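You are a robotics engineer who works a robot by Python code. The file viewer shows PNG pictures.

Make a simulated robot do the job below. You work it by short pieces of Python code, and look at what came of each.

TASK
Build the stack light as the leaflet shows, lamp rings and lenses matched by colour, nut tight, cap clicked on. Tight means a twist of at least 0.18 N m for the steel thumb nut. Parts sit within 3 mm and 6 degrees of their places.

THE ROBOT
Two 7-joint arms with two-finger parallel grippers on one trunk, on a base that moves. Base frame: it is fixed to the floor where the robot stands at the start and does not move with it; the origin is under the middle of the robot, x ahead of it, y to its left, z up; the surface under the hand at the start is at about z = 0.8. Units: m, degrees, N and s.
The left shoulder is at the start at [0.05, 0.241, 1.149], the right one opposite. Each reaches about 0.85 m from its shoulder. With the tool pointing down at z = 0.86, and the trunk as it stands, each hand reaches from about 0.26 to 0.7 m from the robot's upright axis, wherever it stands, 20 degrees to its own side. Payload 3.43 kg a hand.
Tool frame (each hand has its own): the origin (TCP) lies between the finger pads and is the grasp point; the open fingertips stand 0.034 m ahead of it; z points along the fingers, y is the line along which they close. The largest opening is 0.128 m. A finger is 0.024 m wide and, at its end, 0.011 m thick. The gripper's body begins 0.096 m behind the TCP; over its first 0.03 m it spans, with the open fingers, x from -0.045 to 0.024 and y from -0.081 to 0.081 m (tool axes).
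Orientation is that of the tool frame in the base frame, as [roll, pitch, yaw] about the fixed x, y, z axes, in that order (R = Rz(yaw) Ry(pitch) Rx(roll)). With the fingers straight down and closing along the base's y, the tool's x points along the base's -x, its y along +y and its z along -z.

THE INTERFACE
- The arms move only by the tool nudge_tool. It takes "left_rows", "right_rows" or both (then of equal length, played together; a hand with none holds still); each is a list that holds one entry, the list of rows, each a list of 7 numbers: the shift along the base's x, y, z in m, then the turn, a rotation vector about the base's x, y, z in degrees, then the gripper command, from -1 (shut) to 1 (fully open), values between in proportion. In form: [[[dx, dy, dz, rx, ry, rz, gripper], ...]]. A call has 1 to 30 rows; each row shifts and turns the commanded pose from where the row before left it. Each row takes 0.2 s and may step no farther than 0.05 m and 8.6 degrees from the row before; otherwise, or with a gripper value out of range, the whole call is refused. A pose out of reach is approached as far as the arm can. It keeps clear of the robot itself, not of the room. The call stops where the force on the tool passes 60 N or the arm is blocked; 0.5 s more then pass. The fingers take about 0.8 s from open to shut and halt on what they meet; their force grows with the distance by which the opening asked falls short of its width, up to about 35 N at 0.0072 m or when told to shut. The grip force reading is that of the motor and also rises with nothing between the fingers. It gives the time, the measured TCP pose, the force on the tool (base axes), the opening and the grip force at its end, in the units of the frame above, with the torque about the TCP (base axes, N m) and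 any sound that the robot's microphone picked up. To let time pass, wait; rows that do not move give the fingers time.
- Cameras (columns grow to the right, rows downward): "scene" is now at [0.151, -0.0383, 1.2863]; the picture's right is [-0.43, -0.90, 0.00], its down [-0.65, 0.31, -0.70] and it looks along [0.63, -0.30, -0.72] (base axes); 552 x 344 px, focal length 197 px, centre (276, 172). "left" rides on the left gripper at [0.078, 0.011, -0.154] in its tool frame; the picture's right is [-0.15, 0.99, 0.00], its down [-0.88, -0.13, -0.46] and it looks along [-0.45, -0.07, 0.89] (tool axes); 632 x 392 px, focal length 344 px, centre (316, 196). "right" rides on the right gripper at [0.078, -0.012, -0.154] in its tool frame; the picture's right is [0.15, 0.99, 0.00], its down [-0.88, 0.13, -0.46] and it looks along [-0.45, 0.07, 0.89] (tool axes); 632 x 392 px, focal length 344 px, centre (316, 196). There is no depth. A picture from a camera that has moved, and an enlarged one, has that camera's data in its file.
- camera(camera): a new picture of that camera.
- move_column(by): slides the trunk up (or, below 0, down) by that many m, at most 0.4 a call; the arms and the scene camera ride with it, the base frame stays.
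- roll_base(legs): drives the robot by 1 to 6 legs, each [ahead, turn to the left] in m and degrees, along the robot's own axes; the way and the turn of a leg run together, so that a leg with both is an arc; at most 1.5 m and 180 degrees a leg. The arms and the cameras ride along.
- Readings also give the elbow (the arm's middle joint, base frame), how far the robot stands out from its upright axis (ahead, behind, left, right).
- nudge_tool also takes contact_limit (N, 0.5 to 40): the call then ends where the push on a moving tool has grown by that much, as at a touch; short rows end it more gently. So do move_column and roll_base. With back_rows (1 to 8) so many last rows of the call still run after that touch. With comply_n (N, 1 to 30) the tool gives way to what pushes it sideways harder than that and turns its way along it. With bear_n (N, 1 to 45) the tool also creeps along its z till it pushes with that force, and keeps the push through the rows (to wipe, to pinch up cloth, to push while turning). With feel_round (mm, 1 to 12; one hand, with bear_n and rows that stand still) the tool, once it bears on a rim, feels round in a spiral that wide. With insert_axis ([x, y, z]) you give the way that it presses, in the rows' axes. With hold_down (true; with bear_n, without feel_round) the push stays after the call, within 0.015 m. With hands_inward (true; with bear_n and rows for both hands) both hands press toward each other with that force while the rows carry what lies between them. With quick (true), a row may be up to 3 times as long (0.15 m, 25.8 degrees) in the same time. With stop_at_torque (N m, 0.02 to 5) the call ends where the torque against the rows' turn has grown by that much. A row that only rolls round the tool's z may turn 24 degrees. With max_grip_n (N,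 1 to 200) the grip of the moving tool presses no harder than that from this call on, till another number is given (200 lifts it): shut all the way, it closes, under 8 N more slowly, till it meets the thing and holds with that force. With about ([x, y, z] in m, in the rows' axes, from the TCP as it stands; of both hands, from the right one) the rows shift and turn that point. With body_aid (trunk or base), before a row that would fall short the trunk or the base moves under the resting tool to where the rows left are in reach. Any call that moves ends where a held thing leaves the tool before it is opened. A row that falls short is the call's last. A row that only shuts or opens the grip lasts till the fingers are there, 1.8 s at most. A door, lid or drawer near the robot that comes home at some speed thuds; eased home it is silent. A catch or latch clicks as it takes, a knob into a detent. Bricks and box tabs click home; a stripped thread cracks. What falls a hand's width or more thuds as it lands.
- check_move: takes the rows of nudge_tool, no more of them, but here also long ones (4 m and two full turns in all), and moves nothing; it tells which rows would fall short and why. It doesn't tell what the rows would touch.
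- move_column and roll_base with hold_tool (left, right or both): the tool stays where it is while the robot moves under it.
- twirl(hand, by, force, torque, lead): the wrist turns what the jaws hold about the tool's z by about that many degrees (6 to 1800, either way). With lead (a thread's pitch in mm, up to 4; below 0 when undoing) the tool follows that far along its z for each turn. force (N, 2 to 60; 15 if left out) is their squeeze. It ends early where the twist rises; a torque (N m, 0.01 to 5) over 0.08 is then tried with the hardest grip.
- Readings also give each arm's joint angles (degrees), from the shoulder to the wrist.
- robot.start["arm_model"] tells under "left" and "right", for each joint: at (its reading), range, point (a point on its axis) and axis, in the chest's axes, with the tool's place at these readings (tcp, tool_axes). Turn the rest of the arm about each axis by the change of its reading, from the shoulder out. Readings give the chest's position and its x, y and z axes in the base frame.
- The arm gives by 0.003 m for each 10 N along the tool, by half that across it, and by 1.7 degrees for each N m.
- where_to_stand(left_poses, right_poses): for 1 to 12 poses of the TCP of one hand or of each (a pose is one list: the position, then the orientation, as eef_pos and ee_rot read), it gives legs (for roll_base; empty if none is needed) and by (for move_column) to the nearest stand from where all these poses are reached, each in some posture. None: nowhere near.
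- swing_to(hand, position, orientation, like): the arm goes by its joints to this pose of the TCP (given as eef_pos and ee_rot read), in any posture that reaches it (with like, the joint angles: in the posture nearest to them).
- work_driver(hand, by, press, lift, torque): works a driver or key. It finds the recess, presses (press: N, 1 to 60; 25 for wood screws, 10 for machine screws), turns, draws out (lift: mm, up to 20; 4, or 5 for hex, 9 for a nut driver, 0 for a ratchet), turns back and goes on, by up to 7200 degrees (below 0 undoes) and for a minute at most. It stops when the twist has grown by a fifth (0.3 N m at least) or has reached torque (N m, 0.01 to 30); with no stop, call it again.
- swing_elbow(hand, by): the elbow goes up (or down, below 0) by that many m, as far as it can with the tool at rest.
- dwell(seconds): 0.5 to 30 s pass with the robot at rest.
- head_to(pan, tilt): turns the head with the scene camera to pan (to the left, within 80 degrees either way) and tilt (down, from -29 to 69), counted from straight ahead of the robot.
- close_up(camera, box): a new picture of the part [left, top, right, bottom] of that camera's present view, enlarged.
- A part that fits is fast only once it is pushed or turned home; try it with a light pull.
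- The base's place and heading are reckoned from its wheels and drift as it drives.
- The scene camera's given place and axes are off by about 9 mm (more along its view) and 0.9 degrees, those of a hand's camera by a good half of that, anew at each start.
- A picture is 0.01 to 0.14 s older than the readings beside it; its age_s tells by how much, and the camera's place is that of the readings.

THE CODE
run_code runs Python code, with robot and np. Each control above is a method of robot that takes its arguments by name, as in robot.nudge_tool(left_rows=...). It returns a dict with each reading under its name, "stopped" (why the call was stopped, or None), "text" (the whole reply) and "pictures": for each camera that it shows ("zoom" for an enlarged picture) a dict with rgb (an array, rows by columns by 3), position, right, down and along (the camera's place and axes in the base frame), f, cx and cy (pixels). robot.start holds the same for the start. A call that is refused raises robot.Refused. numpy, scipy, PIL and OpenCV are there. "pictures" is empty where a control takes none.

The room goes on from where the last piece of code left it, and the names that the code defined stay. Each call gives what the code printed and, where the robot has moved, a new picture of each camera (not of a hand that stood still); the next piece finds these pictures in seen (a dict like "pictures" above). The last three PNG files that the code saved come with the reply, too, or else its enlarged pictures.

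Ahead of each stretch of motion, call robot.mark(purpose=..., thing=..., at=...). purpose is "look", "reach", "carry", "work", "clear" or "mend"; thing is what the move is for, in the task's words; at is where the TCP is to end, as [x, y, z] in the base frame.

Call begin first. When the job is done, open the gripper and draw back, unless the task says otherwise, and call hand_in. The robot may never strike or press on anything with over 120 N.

Request:
begin()

```text
The code runs in /workdir/runs/start0.
t: 0.0
left_eef_pos: [0.371, -0.0261, 1.1445]
left_ee_rot: [-179.9, 0.0, -180.0]
left_force: [0.6, 0.3, -0.6]
left_moment: [0.0, 0.01, 0.0]
left_opening: 0.128
left_gripper_force: 0.1
left_joint angles: [126.5, 7.5, -91.0, 84.7, 125.8, -96.7, 79.0]
left_elbow: [0.2993, 0.2615, 1.3349]
right_eef_pos: [0.3044, -0.4224, 1.0538]
right_ee_rot: [179.9, 0.0, -180.0]
right_force: [0.0, 0.1, -0.3]
right_moment: [0.01, 0.04, -0.02]
right_opening: 0.1281
right_gripper_force: 0.0
right_joint angles: [57.4, 90.8, -28.9, 119.6, -74.6, 114.3, -147.6]
right_elbow: [0.0657, -0.5501, 1.1617]
trunk travel left (down, up): [-0.32, 0.081]
robot x, y, heading: [0.001, 0.0021, -0.0]
stands out: [0.417, 0.28, 0.316, 0.612]
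chest position: [0.0007, 0.0001, 1.1481]
chest axes: [[1.0, 0.0, 0.0], [0.0, 1.0, 0.0], [0.0, 0.0, 1.0]]
head pan, tilt: [-25.3, 45.8]
at 0 s; pictures: scene, right, left
```

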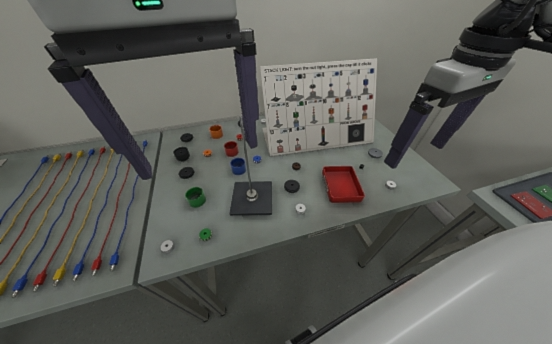

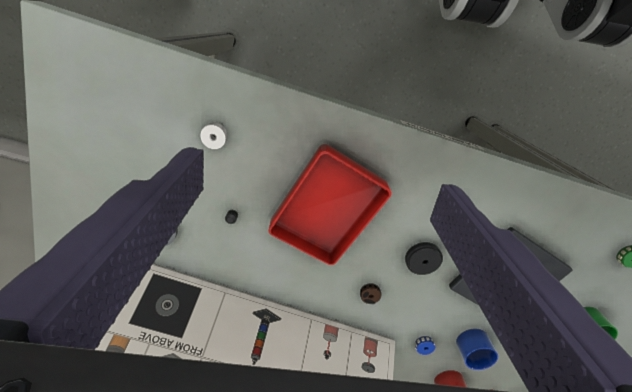

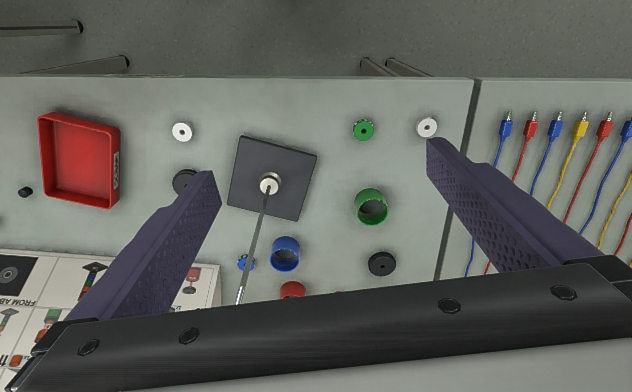

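```python
from PIL import Image
print(robot.start.keys())
def save(p,name,scale=1):
    im=Image.fromarray(p['rgb'])
    if scale!=1: im=im.resize((int(im.width*scale),int(im.height*scale)),Image.LANCZOS)
    im.save(name)
r=robot.close_up(camera='scene',box=[255,52,385,160])
p=r['pictures']['zoom'];print(p['rgb'].shape,{k:v for k,v in p.items() if k!='rgb'}); print(r['text'])
save(p,'a.png',2)
r=robot.close_up(camera='scene',box=[150,110,290,260])
save(r['pictures']['zoom'],'b.png',2)
r=robot.close_up(camera='scene',box=[270,130,410,230])
save(r['pictures']['zoom'],'c.png',2)
```

```text
dict_keys(['stopped', 'text', 't', 'left_eef_pos', 'left_ee_rot', 'left_force', 'left_moment', 'left_opening', 'left_gripper_force', 'left_joint angles', 'left_elbow', 'right_eef_pos', 'right_ee_rot', 'right_force', 'right_moment', 'right_opening', 'right_gripper_force', 'right_joint angles', 'right_elbow', 'trunk travel left (down, up)', 'robot x, y, heading', 'stands out', 'chest position', 'chest axes', 'head pan, tilt', 'pictures', 'arm_model'])
(344, 552, 3) {'position': array([ 0.151 , -0.0383,  1.2863]), 'right': array([-0.4275, -0.904 ,  0.    ]), 'down': array([-0.648 ,  0.3064, -0.6973]), 'along': array([ 0.6304, -0.2981, -0.7168]), 'f': 628.1, 'cx': 135.9, 'cy': 382.2, 'age_s': 0.038}
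3.19 times; it has an f, cx and cy of its own
at 0 s; pictures: a.png, b.png, c.png
```

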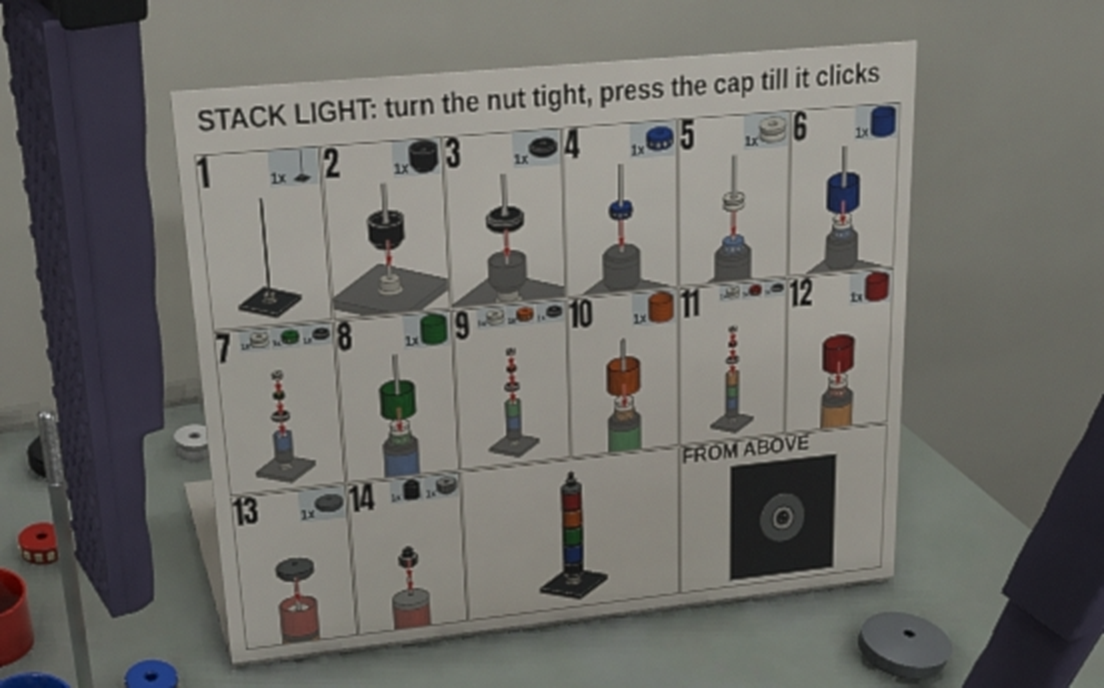

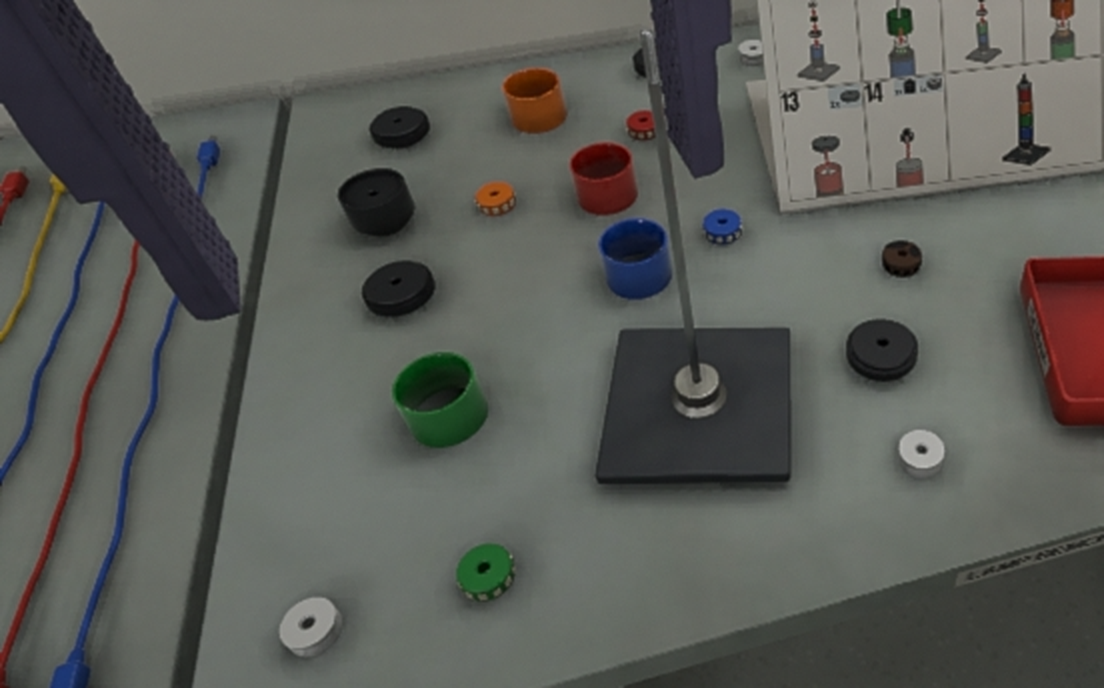

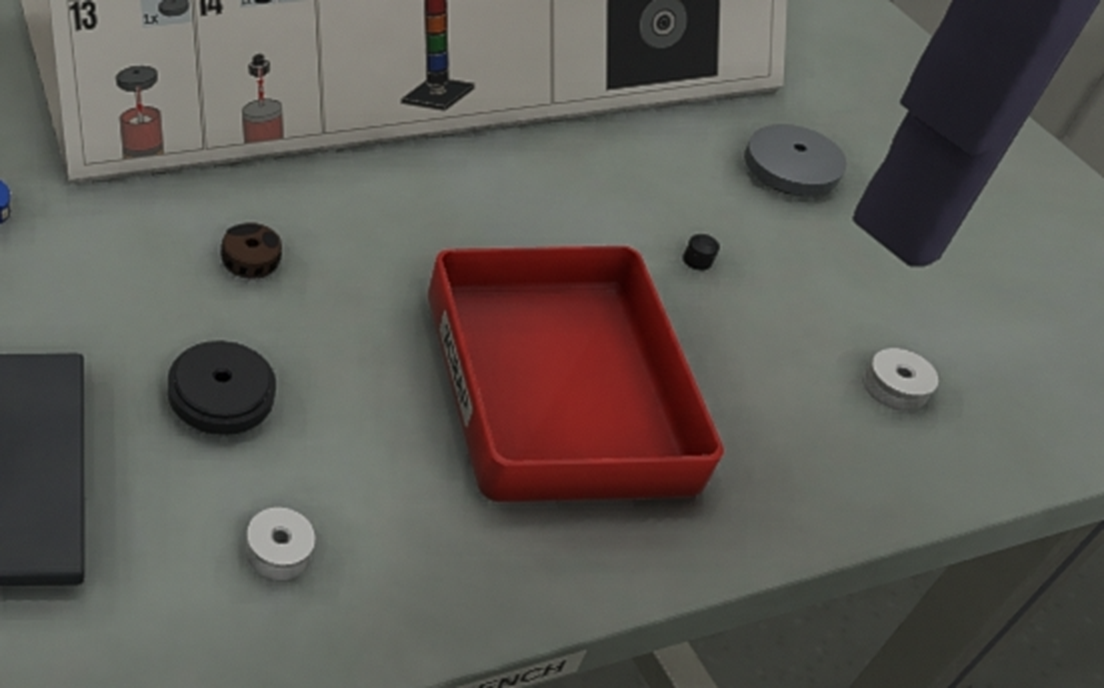

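```python
def zoom(cam,box,name,s=2):
    r=robot.close_up(camera=cam,box=box)
    p=r['pictures']['zoom']; save(p,name,s); return p
zoom('scene',[260,68,325,108],'a.png')
zoom('scene',[315,62,380,102],'b.png')
zoom('scene',[262,98,332,158],'c.png')
```

```text
at 0 s; pictures: a.png, b.png, c.png
```

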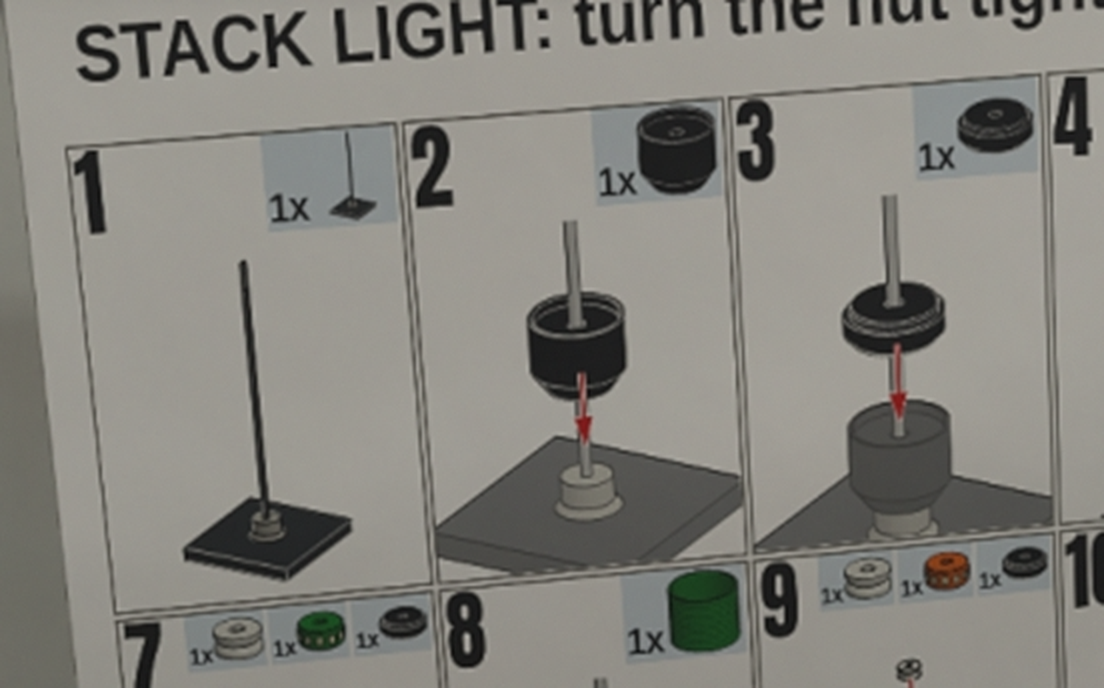

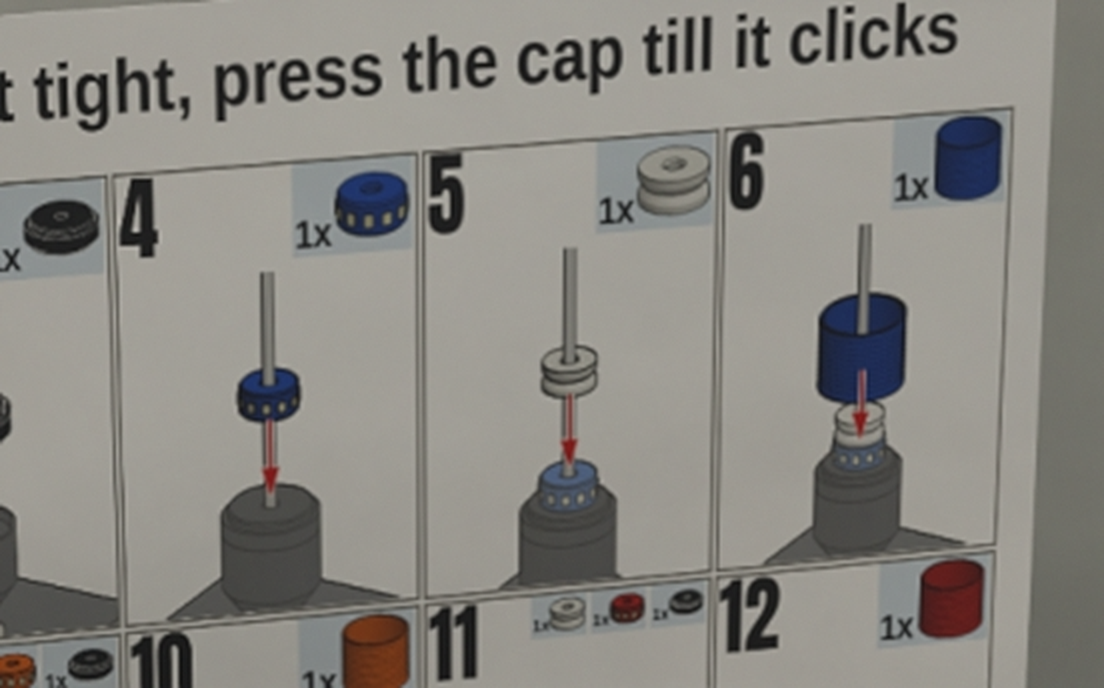

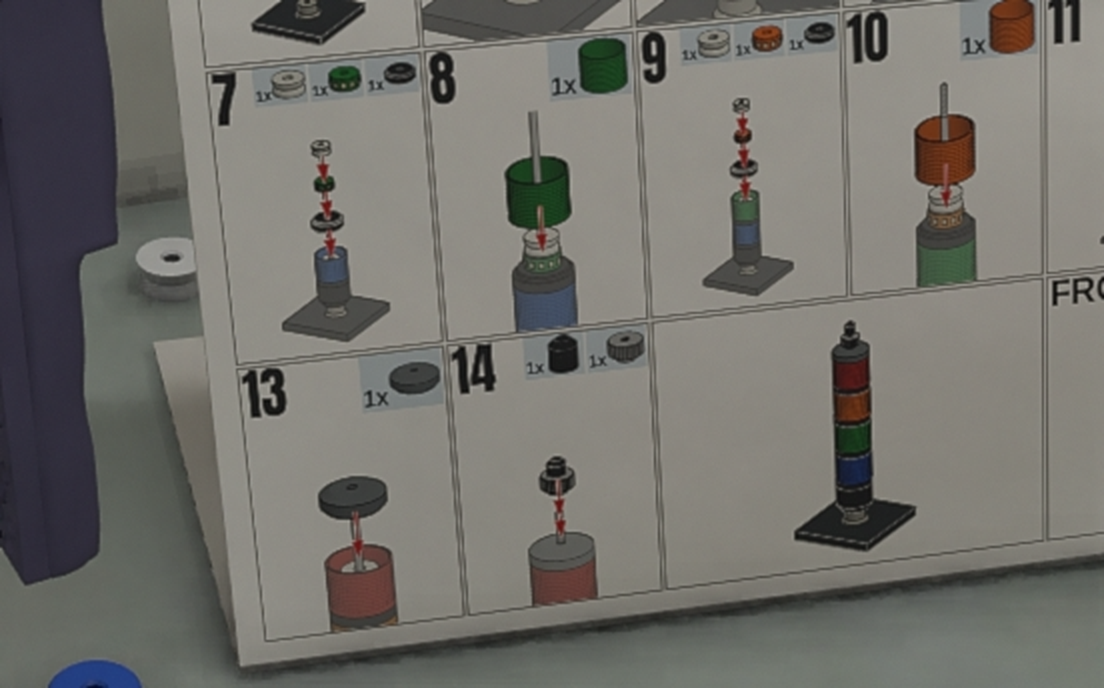

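```python
zoom('scene',[305,92,380,152],'a.png')
zoom('left',[160,110,400,310],'b.png')
zoom('right',[130,110,330,300],'c.png')
```

```text
at 0 s; pictures: a.png, b.png, c.png
```

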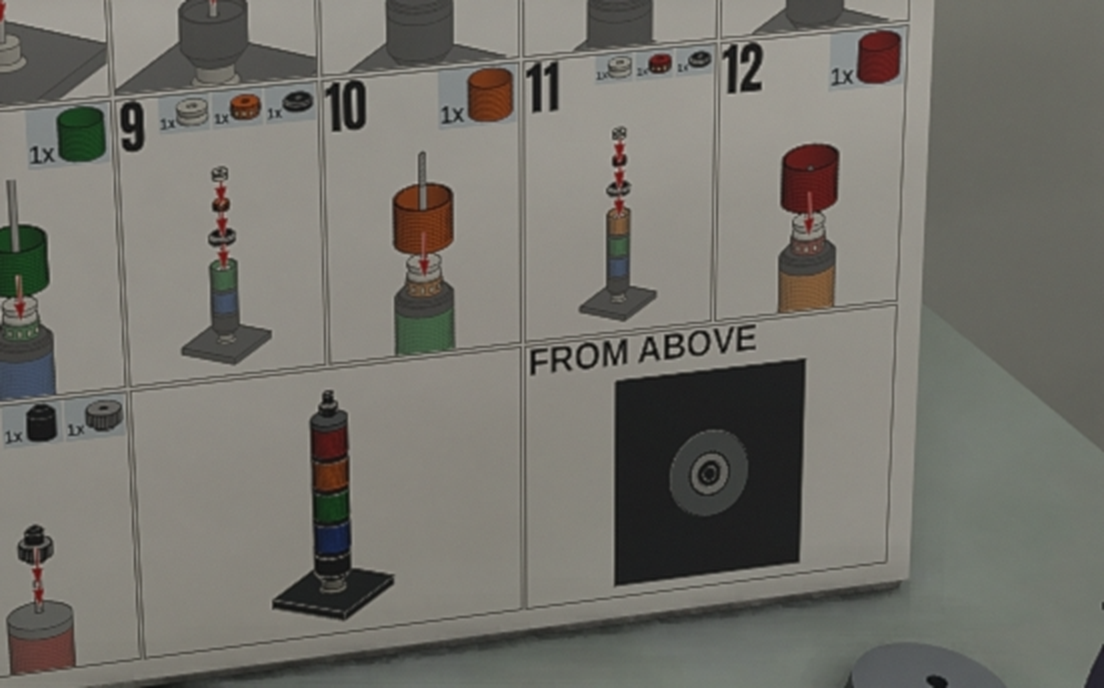

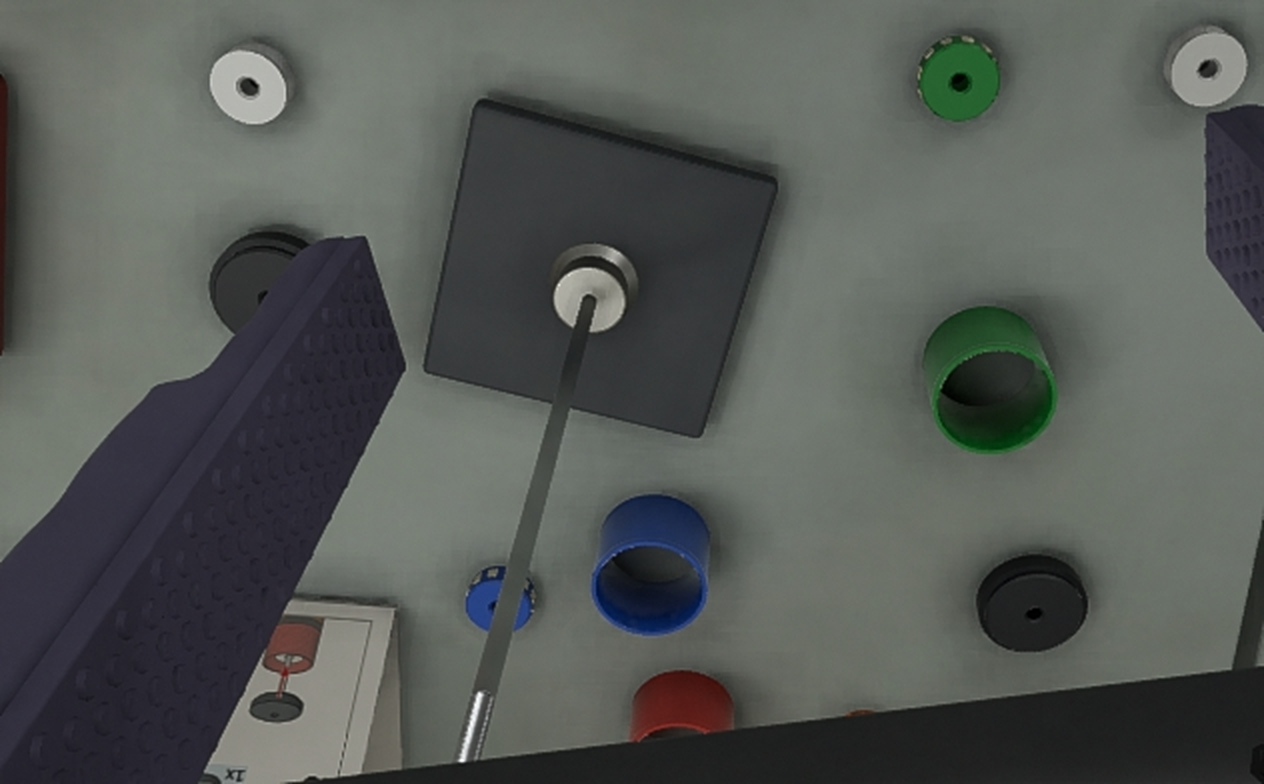

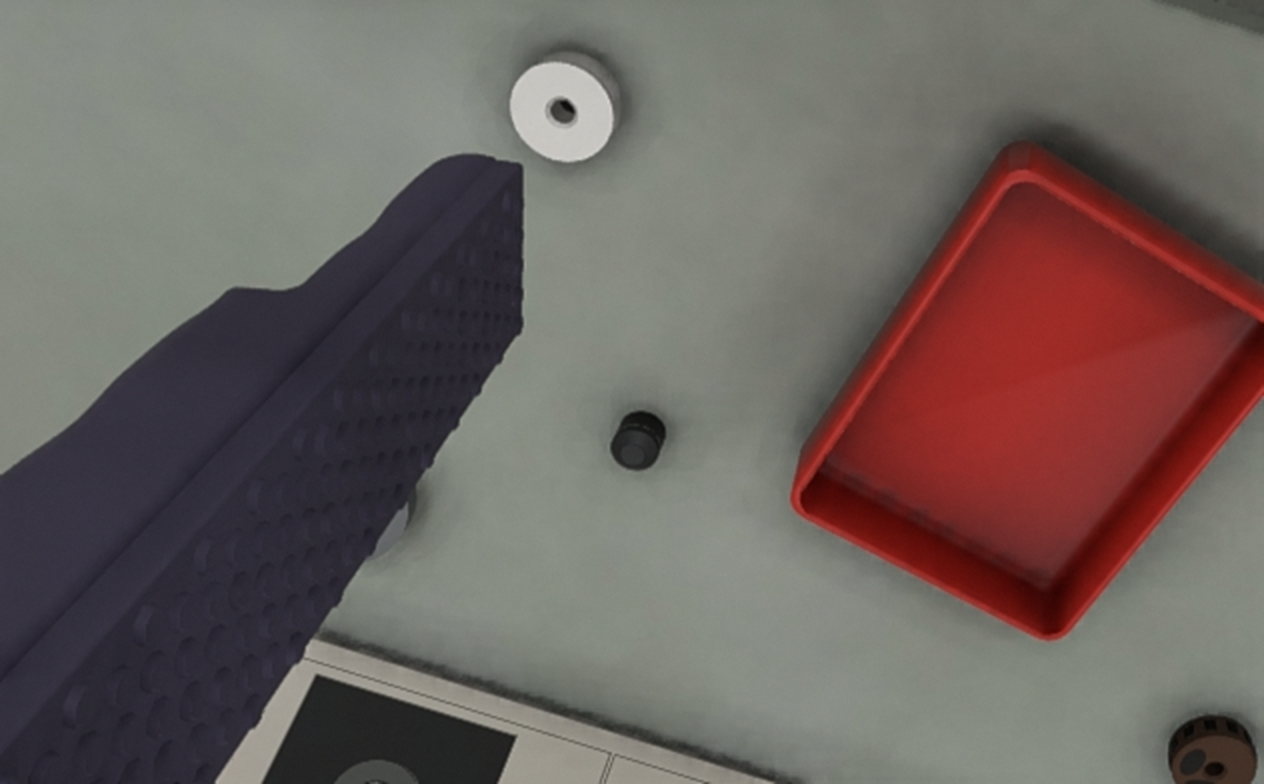

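```python
import cv2, json
from scipy.spatial.transform import Rotation as Rot
np.set_printoptions(precision=4,suppress=True,linewidth=160)
S=robot.start['pictures']
def ray(p,u,v):
    d=np.array(p['along'])+np.array(p['right'])*(u-p['cx'])/p['f']+np.array(p['down'])*(v-p['cy'])/p['f']
    return np.array(p['position']),d/np.linalg.norm(d)
def onz(p,u,v,z):
    o,d=ray(p,u,v); return o+d*(z-o[2])/d[2]
def proj(p,X):
    q=np.asarray(X)-np.array(p['position']); z=q@np.array(p['along'])
    return np.stack([p['cx']+p['f']*(q@np.array(p['right']))/z,p['cy']+p['f']*(q@np.array(p['down']))/z],-1)
def tri(rays):
    A=np.zeros((3,3));b=np.zeros(3)
    for o,d in rays:
        M=np.eye(3)-np.outer(d,d);A+=M;b+=M@o
    X=np.linalg.solve(A,b)
    return X,[np.linalg.norm(np.cross(X-o,d)) for o,d in rays]
zb=robot.close_up(camera='scene',box=[150,110,290,260])['pictures']['zoom']
zc=robot.close_up(camera='scene',box=[270,130,410,230])['pictures']['zoom']
zl=robot.close_up(camera='left',box=[160,110,400,310])['pictures']['zoom']
zr=robot.close_up(camera='right',box=[130,110,330,300])['pictures']['zoom']
R2=lambda p,u,v: ray(p,u/2,v/2)
print('white near', tri([R2(zb,921,449),R2(zl,249,87)]))
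print('white left', tri([R2(zb,308,623),R2(zl,1208,68)]))
print('green ring', tri([R2(zb,484,568),R2(zl,960,82)]))
print('div', tri([R2(zb,398,281),R2(zl,1034,613)]))
print('rod base', tri([R2(zb,696,378),R2(zl,588,299)]))
print('thread start', tri([R2(zb,655,84),R2(zl,485,692)]))
print('white right', tri([R2(zc,905,372),R2(zr,563,110)]))
print('cap', tri([R2(zc,703,243),R2(zr,634,454)]))
print('green lens', tri([R2(zb,434,381),R2(zl,993,400)]))
print('blue lens', tri([R2(zb,634,242),R2(zl,651,588)]))
for n,(u,v,z) in dict(housing=(374,187,.835),div1=(398,281,.812),div2=(399,120,.812),div3=(882,342,.812),div4=(655,57,.812),oring=(494,194,.812),rring=(644,120,.812),bring=(722,219,.812),olens=(532,84,.835),rlens=(602,161,.835),white4=(752,47,.812),burnt=(902,251,.812),leafL=(780,212,.8)).items():
    print(n,onz(zb,u/2,v/2,z))
for n,(u,v,z) in dict(lid=(800,148,.812),leafR=(783,88,.8),leafL=(68,181,.8)).items():
    print(n,onz(zc,u/2,v/2,z))
print(json.dumps(robot.start['arm_model'],default=lambda a:np.array(a).tolist()))
zoom('scene',[200,110,270,170],'a.png')
zoom('left',[0,150,80,230],'b.png')
zoom('right',[340,200,632,392],'c.png')
```

```text
white near (array([ 0.4147, -0.2382,  0.8   ]), [np.float64(0.004074019064122018), np.float64(0.004074019064121962)])
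white left (array([0.457 , 0.1203, 0.8073]), [np.float64(0.0030977078720774076), np.float64(0.003097707872077413)])
green ring (array([0.4502, 0.0287, 0.8039]), [np.float64(0.0037443019017030787), np.float64(0.003744301901703083)])
div (array([0.6937, 0.0393, 0.8175]), [np.float64(0.004505401359308966), np.float64(0.004505401359308977)])
rod base (array([ 0.5079, -0.1232,  0.8283]), [np.float64(0.004203250247950327), np.float64(0.004203250247950284)])
thread start (array([ 0.5123, -0.1241,  1.0441]), [np.float64(0.005289996275316951), np.float64(0.005289996275316871)])
white right (array([ 0.361 , -0.5326,  0.8221]), [np.float64(0.001628250233957039), np.float64(0.0016282502339569041)])
cap (array([ 0.4662, -0.5081,  0.8248]), [np.float64(0.004080757332133832), np.float64(0.004080757332133981)])
green lens (array([0.5692, 0.0275, 0.8378]), [np.float64(0.0038976624606975752), np.float64(0.003897662460697596)])
blue lens (array([ 0.6505, -0.1263,  0.8251]), [np.float64(0.004805720311168648), np.float64(0.004805720311168712)])
housing [0.788  0.0345 0.835 ]
div1 [0.7002 0.0357 0.812 ]
div2 [0.9081 0.0066 0.812 ]
div3 [ 0.4965 -0.2575  0.812 ]
div4 [ 0.9096 -0.2322  0.812 ]
oring [ 0.7696 -0.0486  0.812 ]
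rring [ 0.815  -0.1903  0.812 ]
bring [ 0.6622 -0.2045  0.812 ]
olens [ 0.8772 -0.11    0.835 ]
rlens [ 0.7438 -0.135   0.835 ]
white4 [ 0.8862 -0.3242  0.812 ]
burnt [ 0.5699 -0.3146  0.812 ]
leafL [ 0.663  -0.2545  0.8   ]
lid [ 0.5049 -0.6189  0.812 ]
leafR [ 0.5591 -0.6652  0.8   ]
leafL [ 0.6626 -0.2541  0.8   ]
{"left": {"at": [126.48, 7.53, -91.04, 84.72, 125.81, -96.73, 79.04], "range": [[-66.0, 170.0], [-23.0, 147.0], [-147.0, 147.0], [2.0, 144.0], [-164.0, 164.0], [-115.0, 115.0], [-172.0, 172.0]], "point": [[0.05, 0.1767, 0.0], [0.05, 0.2411, 0.0], [0.1241, 0.2533, 0.0548], [0.2994, 0.2619, 0.184], [0.3332, 0.1728, 0.2069], [0.3718, -0.0261, 0.2308], [0.3718, -0.0261, 0.1758]], "axis": [[0.0, -1.0, 0.0], [-0.5945, 0.0, 0.8041], [-0.7971, -0.131, -0.5894], [0.5925, 0.018, -0.8053], [-0.189, 0.9749, -0.1173], [-0.9817, -0.1903, -0.0001], [-0.0001, 0.0001, 1.0]], "slides": [false, false, false, false, false, false, false], "tcp": [0.3718, -0.0261, -0.0052], "tool_axes": [[-1.0, -0.0002, -0.0001], [-0.0002, 1.0, -0.0001], [0.0001, -0.0001, -1.0]]}, "right": {"at": [57.38, 90.75, -28.87, 119.58, -74.6, 114.29, -147.6], "range": [[-66.0, 170.0], [-23.0, 147.0], [-147.0, 147.0], [2.0, 144.0], [-164.0, 164.0], [-115.0, 115.0], [-172.0, 172.0]], "point": [[0.05, -0.1768, 0.0], [0.05, -0.2412, 0.0], [0.049, -0.3341, 0.0007], [0.0641, -0.5513, 0.0117], [0.1465, -0.5218, 0.0561], [0.3035, -0.4223, 0.1401], [0.3035, -0.4223, 0.0851]], "axis": [[0.0, -1.0, 0.0], [-0.5391, 0.0, -0.8423], [-0.0111, -0.9999, 0.0071], [-0.4773, 0.0115, 0.8787], [0.7696, 0.4881, 0.4116], [-0.5356, 0.8444, 0.0001], [0.0002, 0.0003, -1.0]], "slides": [false, false, false, false, false, false, false], "tcp": [0.3036, -0.4222, -0.0959], "tool_axes": [[-1.0, 0.0002, -0.0002], [0.0002, 1.0, 0.0003], [0.0002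, 0.0003, -1.0]]}}
at 0 s; pictures: a.png, b.png, c.png
```

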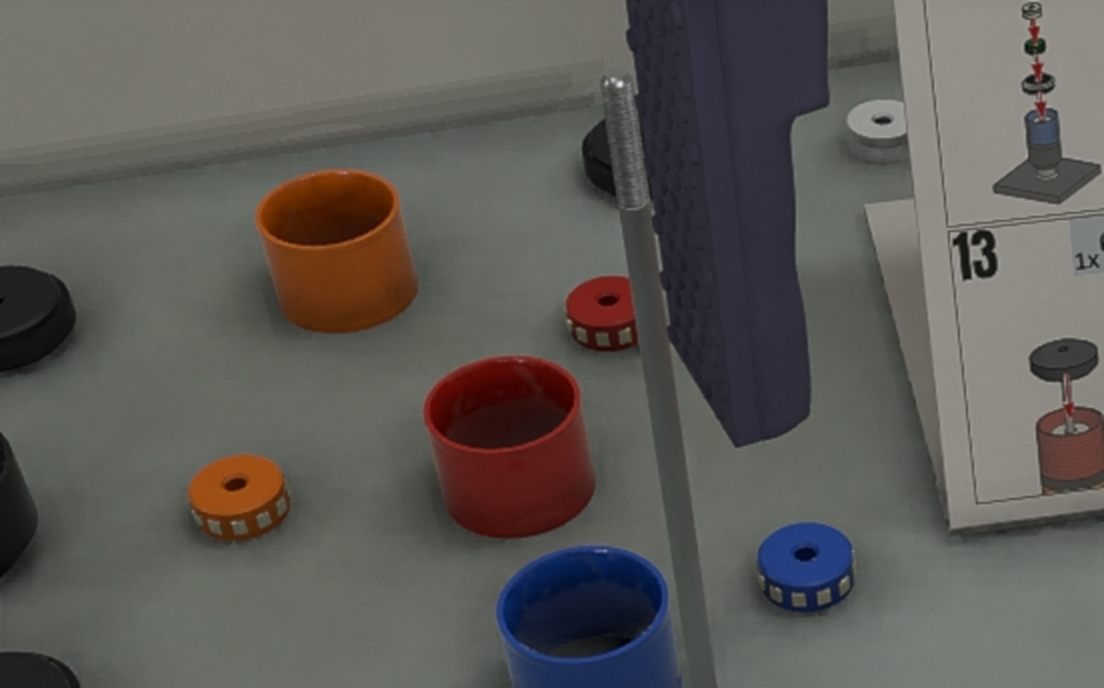

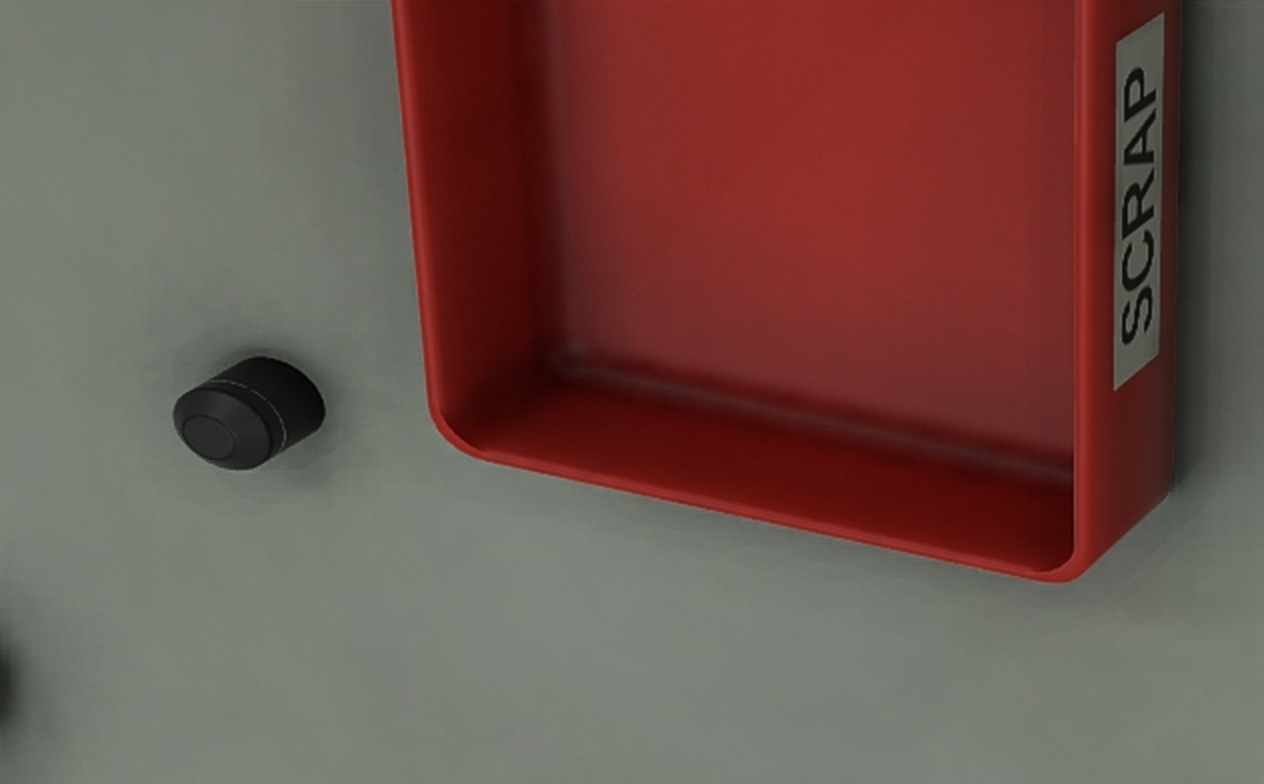

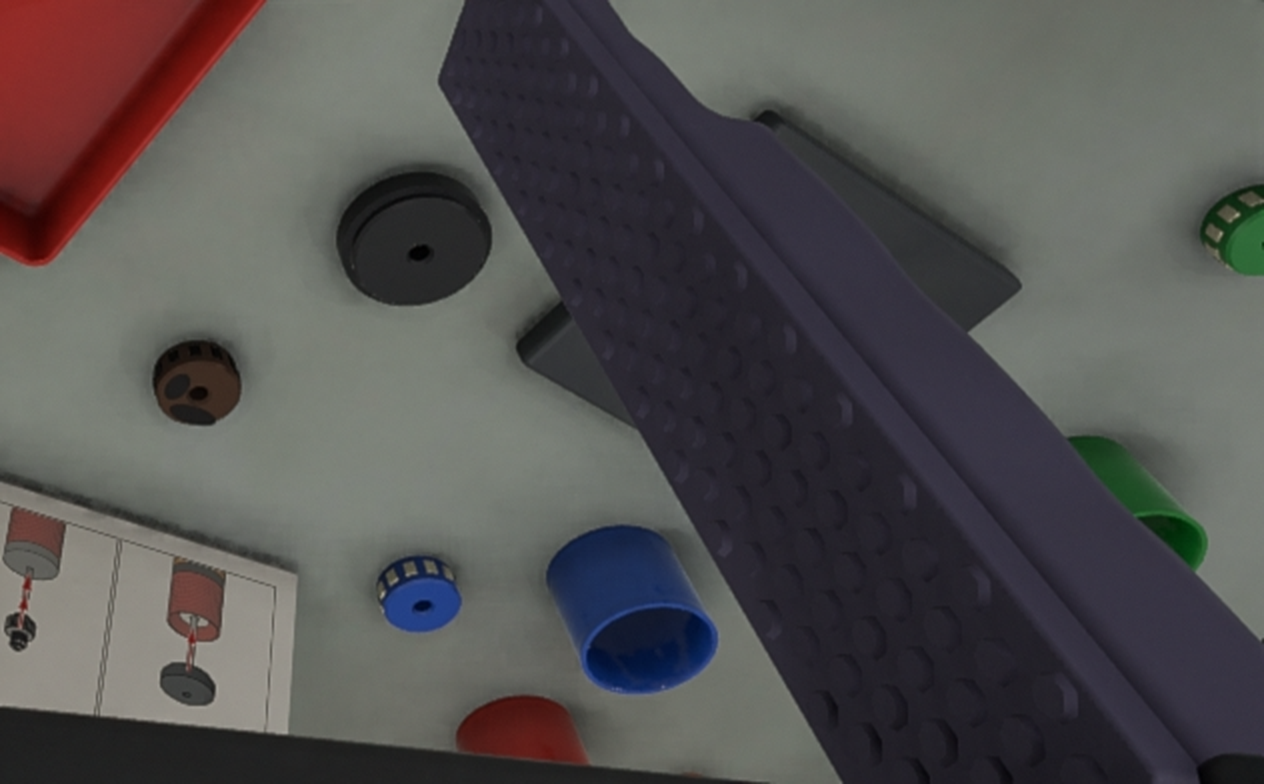

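```python
za=zoom('scene',[120,180,460,344],'a.png')
zoom('right',[316,0,632,196],'b.png')
zoom('left',[0,0,632,196],'c.png')
sc=S['scene']
for n,(u,v) in dict(frontL=(139,283),frontR=(459,189),backL=(162,129),mid=(300,235)).items(): print(n,onz(sc,u,v,0.8))
print(onz(S['left'],300,75,.8),onz(S['left'],470,78,.8),onz(S['right'],24,0,.8),onz(S['right'],400,122,.8))
z1=robot.close_up(camera='scene',box=[200,110,270,170])['pictures']['zoom']
print('leaf back', onz(z1,865/2,203/2,.8),'leaf front',onz(z1,950/2,530/2,.8))
for z in (1.0,1.03,1.06,1.09): print(z,onz(sc,257,67,z),onz(sc,377,58,z))
print('rod top',[onz(z1,617/2,80/2,z) for z in (1.06,1.07,1.08)])
print(robot.where_to_stand(left_poses=[[0.87,-0.31,0.83,-180,-45,-225]])) 
```

```text
frontL [0.3977 0.1819 0.8   ]
frontR [ 0.2623 -0.7335  0.8   ]
backL [1.0283 0.0975 0.8   ]
mid [ 0.3432 -0.1989  0.8   ]
[ 0.3596 -0.0474  0.8   ] [0.3976 0.1844 0.8   ] [ 0.2525 -0.7327  0.8   ] [ 0.3195 -0.317   0.8   ]
leaf back [ 0.8505 -0.3023  0.8   ] leaf front [ 0.663  -0.2544  0.8   ]
1.0 [ 0.9934 -0.3483  1.    ] [ 0.8684 -0.8946  1.    ]
1.03 [ 0.9051 -0.3158  1.03  ] [ 0.7932 -0.8049  1.03  ]
1.06 [ 0.8168 -0.2833  1.06  ] [ 0.7181 -0.7151  1.06  ]
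1.09 [ 0.7286 -0.2509  1.09  ] [ 0.6429 -0.6254  1.09  ]
rod top [array([ 0.5358, -0.1343,  1.06  ]), array([ 0.5188, -0.1301,  1.07  ]), array([ 0.5018, -0.1258,  1.08  ])]
{'stopped': None, 'text': 'legs: None\nby: None', 'legs': None, 'by': None, 'pictures': {}}
at 0 s; pictures: scene, a.png, b.png, c.png
```

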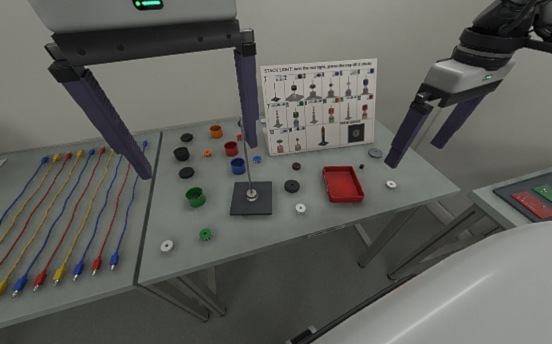

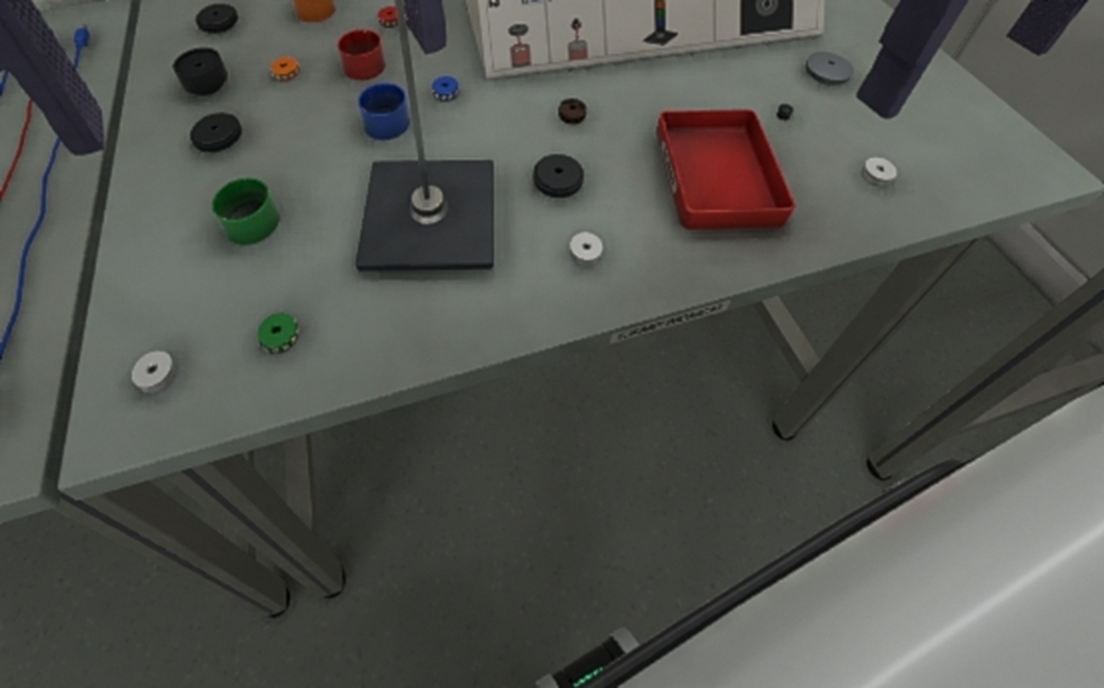

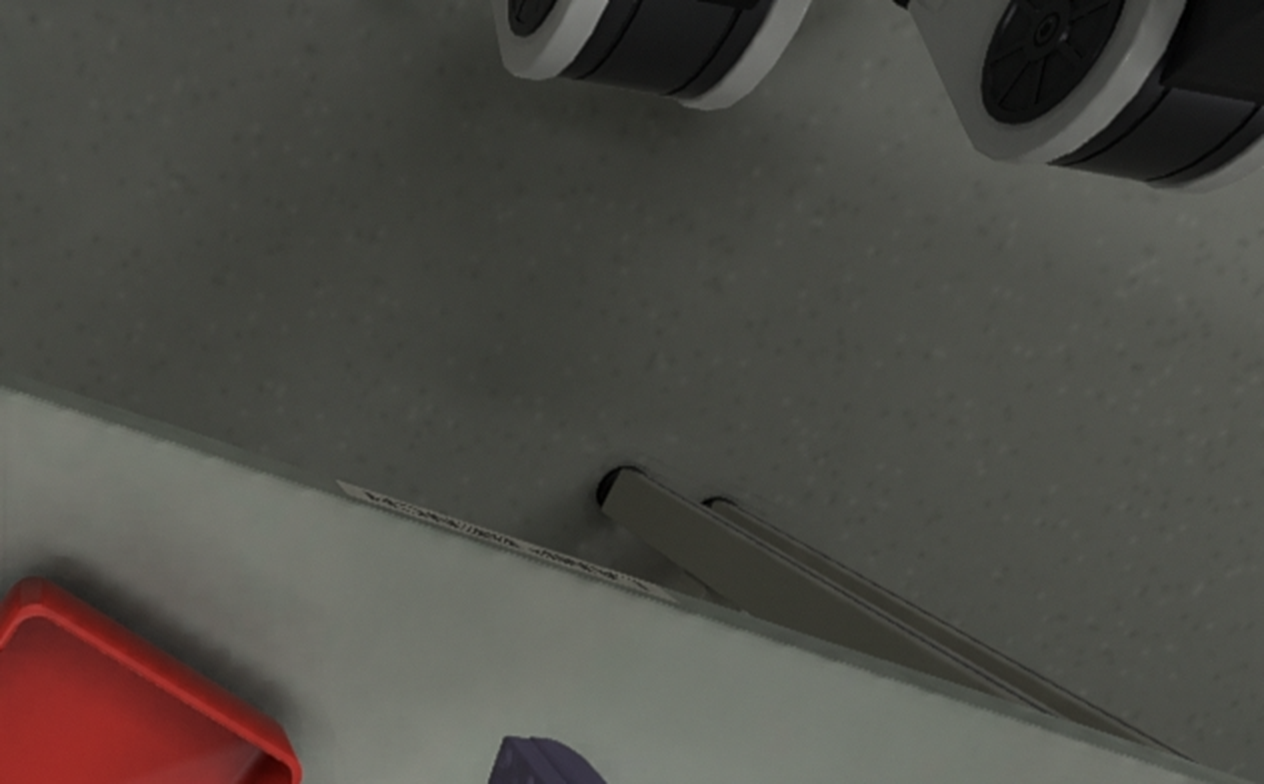

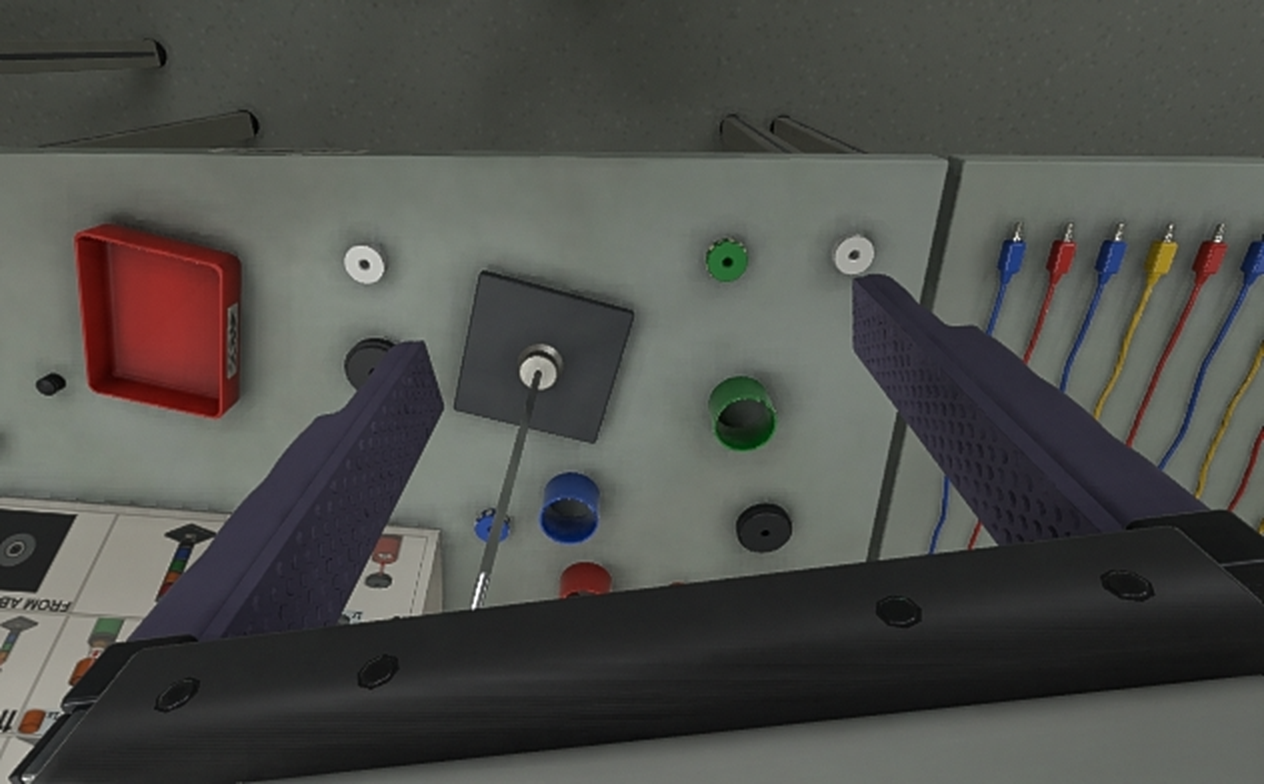

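```python
print('legs', onz(za,335/2,585/2,0),onz(za,280/2,602/2,0),onz(za,785/2,432/2,0),onz(za,880/2,470/2,0))
print(onz(S['left'],365,63,0),onz(S['left'],125,62,0),onz(S['left'],78,27,0))
for z in (0,0.1,0.3,0.5,0.7): print(z,onz(S['right'],316+640/4,95/4,z),onz(S['right'],316+1100/4,175/4,z), onz(za,590/2,650/2,z))
AM=robot.start['arm_model']
def rodr(a,t):
    K=np.array([[0,-a[2],a[1]],[a[2],0,-a[0]],[-a[1],a[0],0]]); return np.eye(3)+np.sin(t)*K+(1-np.cos(t))*K@K
class Arm:
    def __init__(s,h):
        m=AM[h]; s.q0=np.radians(m['at']); s.rng=np.radians(m['range']); s.P=np.array(m['point']); s.A=np.array(m['axis']); s.A/=np.linalg.norm(s.A,axis=1)[:,None]
        s.tcp=np.array(m['tcp']); s.R0=np.array(m['tool_axes']).T; s.h=h
    def fk(s,q):
        R=np.eye(3);t=np.zeros(3);P=[];A=[]
        for i in range(7):
            P.append(R@s.P[i]+t);A.append(R@s.A[i])
            Ri=rodr(s.A[i],q[i]-s.q0[i]); t=R@(s.P[i]-Ri@s.P[i])+t; R=R@Ri
        return R@s.tcp+t,R@s.R0,np.array(P),np.array(A)
    def ik(s,p,Rt,q,it=60,margin=np.radians(4),null=0.0):
        q=q.copy(); mid=s.rng.mean(1); half=(s.rng[:,1]-s.rng[:,0])/2
        for k in range(it):
            x,R,P,A=s.fk(q); e=np.r_[p-x,0.3*Rot.from_matrix(Rt@R.T).as_rotvec()]
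            if np.linalg.norm(e)<2e-4 and (null==0 or k>15): break
            J=np.vstack([np.cross(A,x-P).T,0.3*A.T])
            Ji=J.T@np.linalg.inv(J@J.T+1e-4*np.eye(6)); dq=Ji@e
            if null and k<it-10: dq+=(np.eye(7)-Ji@J)@(-null*((q-mid)/half)**3)
            n=np.abs(dq).max()
            if n>0.3: dq*=0.3/n
            q=np.clip(q+dq,s.rng[:,0]+margin,s.rng[:,1]-margin)
        x,R,P,A=s.fk(q); e=np.r_[p-x,0.3*Rot.from_matrix(Rt@R.T).as_rotvec()]
        return q,np.linalg.norm(e)
ARM={h:Arm(h) for h in ('left','right')}
def Rz(d): return Rot.from_euler('z',d,degrees=True).as_matrix()
def Ry(d): return Rot.from_euler('y',d,degrees=True).as_matrix()
RD=np.diag([-1.,1,-1])
def ori(head,tilt,cfg):
    # fingers point toward heading 'head', 'tilt' from straight down; cfg A: camera on top, B: camera below
    R=Rz(head)@Ry(-tilt)@RD
    return R@Rz(180) if cfg=='A' else R
print(ori(0,45,'A'),ori(0,45,'B'))
for h in ARM:
    for q in ([0,0,0,90,0,0,0],[45,20,0,90,0,0,0],[60,40,-40,70,0,-30,0]):
        x,R,P,A=ARM[h].fk(np.radians(q)); print(h,q,x,P[3],R[:,0],R[:,2])
```

```text
legs [0.4522 0.1337 0.    ] [0.4681 0.2207 0.    ] [ 0.3212 -0.7102  0.    ] [ 0.1942 -0.8218  0.    ]
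[0.4567 0.1358 0.    ] [ 0.3305 -0.7031 -0.    ] [ 0.2017 -0.8166  0.    ]
0 [0.1631 0.0668 0.    ] [0.1639 0.4535 0.    ] [ 0.1991 -0.2055  0.    ]
0.1 [0.1684 0.0254 0.1   ] [0.1691 0.3801 0.1   ] [ 0.1953 -0.1925  0.1   ]
0.3 [ 0.1789 -0.0574  0.3   ] [0.1795 0.2333 0.3   ] [ 0.1879 -0.1665  0.3   ]
0.5 [ 0.1894 -0.1402  0.5   ] [0.1899 0.0864 0.5   ] [ 0.1804 -0.1405  0.5   ]
0.7 [ 0.1999 -0.223   0.7   ] [ 0.2003 -0.0605  0.7   ] [ 0.1729 -0.1145  0.7   ]
[[ 0.7071  0.      0.7071]
 [ 0.     -1.      0.    ]
 [ 0.7071  0.     -0.7071]] [[-0.7071  0.      0.7071]
 [ 0.      1.      0.    ]
 [-0.7071  0.     -0.7071]]
left [0, 0, 0, 90, 0, 0, 0] [ 0.606   0.2412 -0.3301] [ 0.07    0.2411 -0.31  ] [-0.0001  0.     -1.    ] [ 1.     -0.     -0.0001]
left [45, 20, 0, 90, 0, 0, 0] [0.6624 0.3541 0.1738] [ 0.2701  0.3472 -0.1918] [ 0.6644  0.342  -0.6645] [ 0.7072 -0.      0.7071]
left [60, 40, -40, 70, 0, -30, 0] [ 0.7871  0.4147 -0.0304] [ 0.2705  0.4305 -0.1096] [-0.1411  0.7904 -0.5961] [0.9844 0.1759 0.0002]
right [0, 0, 0, 90, 0, 0, 0] [ 0.606  -0.2411 -0.3299] [ 0.0699 -0.2412 -0.31  ] [ 0.     -0.0002 -1.    ] [ 1.     -0.0001  0.    ]
right [45, 20, 0, 90, 0, 0, 0] [ 0.6624 -0.3539  0.1739] [ 0.2701 -0.3472 -0.1919] [ 0.6644 -0.3422 -0.6644] [ 0.7071 -0.0001  0.7071]
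right [60, 40, -40, 70, 0, -30, 0] [ 0.7871 -0.4146 -0.0304] [ 0.2704 -0.4307 -0.1096] [-0.1411 -0.7904 -0.5961] [ 0.9844 -0.176   0.0003]
at 0 s; pictures: none, as the robot has not moved
```

```python
def rpy(R): return Rot.from_matrix(R).as_euler('xyz',degrees=True).tolist()
def tcp_for(part,R,corner=0.0,cfg='B'):
    # TCP so that the lower tip corner of the pads lies at 'part' (x,y,z of the corner)
    off=np.array([0.012 if cfg=='B' else -0.012,0,0.034])
    return np.array(part)-R@off
def pose(part,head,tilt,cfg='B'):
    R=ori(head,tilt,cfg); return list(map(float,tcp_for(part,R,cfg=cfg)))+rpy(R)
for x in (0.75,0.8,0.85,0.9,0.95,1.0,1.05):
    r=robot.where_to_stand(left_poses=[pose([x,0.03,0.805],-15,40)]); print(x,r['text'].replace('\n',' '))
for hd in (-30,-45,-60,-75):
  for t in (35,45):
    r=robot.where_to_stand(left_poses=[pose([0.886,-0.324,0.805],hd,t)]); print(hd,t,r['text'].replace('\n',' '))
```

```text
0.75 legs: [[0.0, -45.0], [0.1061, 0.0], [0.0, 45.0]] by: 0.0
0.8 legs: [[0.15, 0.0]] by: 0.0
0.85 legs: [[0.15, 0.0], [0.0, -15.0]] by: 0.0
0.9 legs: [[0.0, -26.6], [0.1677, 0.0], [0.0, 11.6]] by: -0.1
0.95 legs: [[0.0, -26.6], [0.1677, 0.0], [0.0, -3.4]] by: -0.1
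1.0 legs: [[0.15, 0.0], [0.0, -60.0]] by: -0.2
1.05 legs: [[0.15, 0.0], [0.0, -60.0]] by: -0.2
-30 35 legs: [[0.0, -63.4], [0.1677, 0.0], [0.0, 3.4]] by: -0.1
-30 45 legs: [[0.0, -56.3], [0.2704, 0.0], [0.0, 26.3]] by: 0.0
-45 35 legs: [[0.0, -71.6], [0.2372, 0.0], [0.0, 11.6]] by: 0.0
-45 45 legs: [[0.0, -56.3], [0.2704, 0.0], [0.0, 26.3]] by: 0.0
-60 35 legs: [[0.15, 0.0], [0.0, -90.0]] by: 0.0
-60 45 legs: [[0.15, 0.0], [0.0, -60.0]] by: -0.2
-75 35 legs: [[0.15, 0.0], [0.0, -90.0]] by: 0.0
-75 45 legs: [[0.15, 0.0], [0.0, -90.0]] by: 0.0
at 0 s; pictures: scene
```

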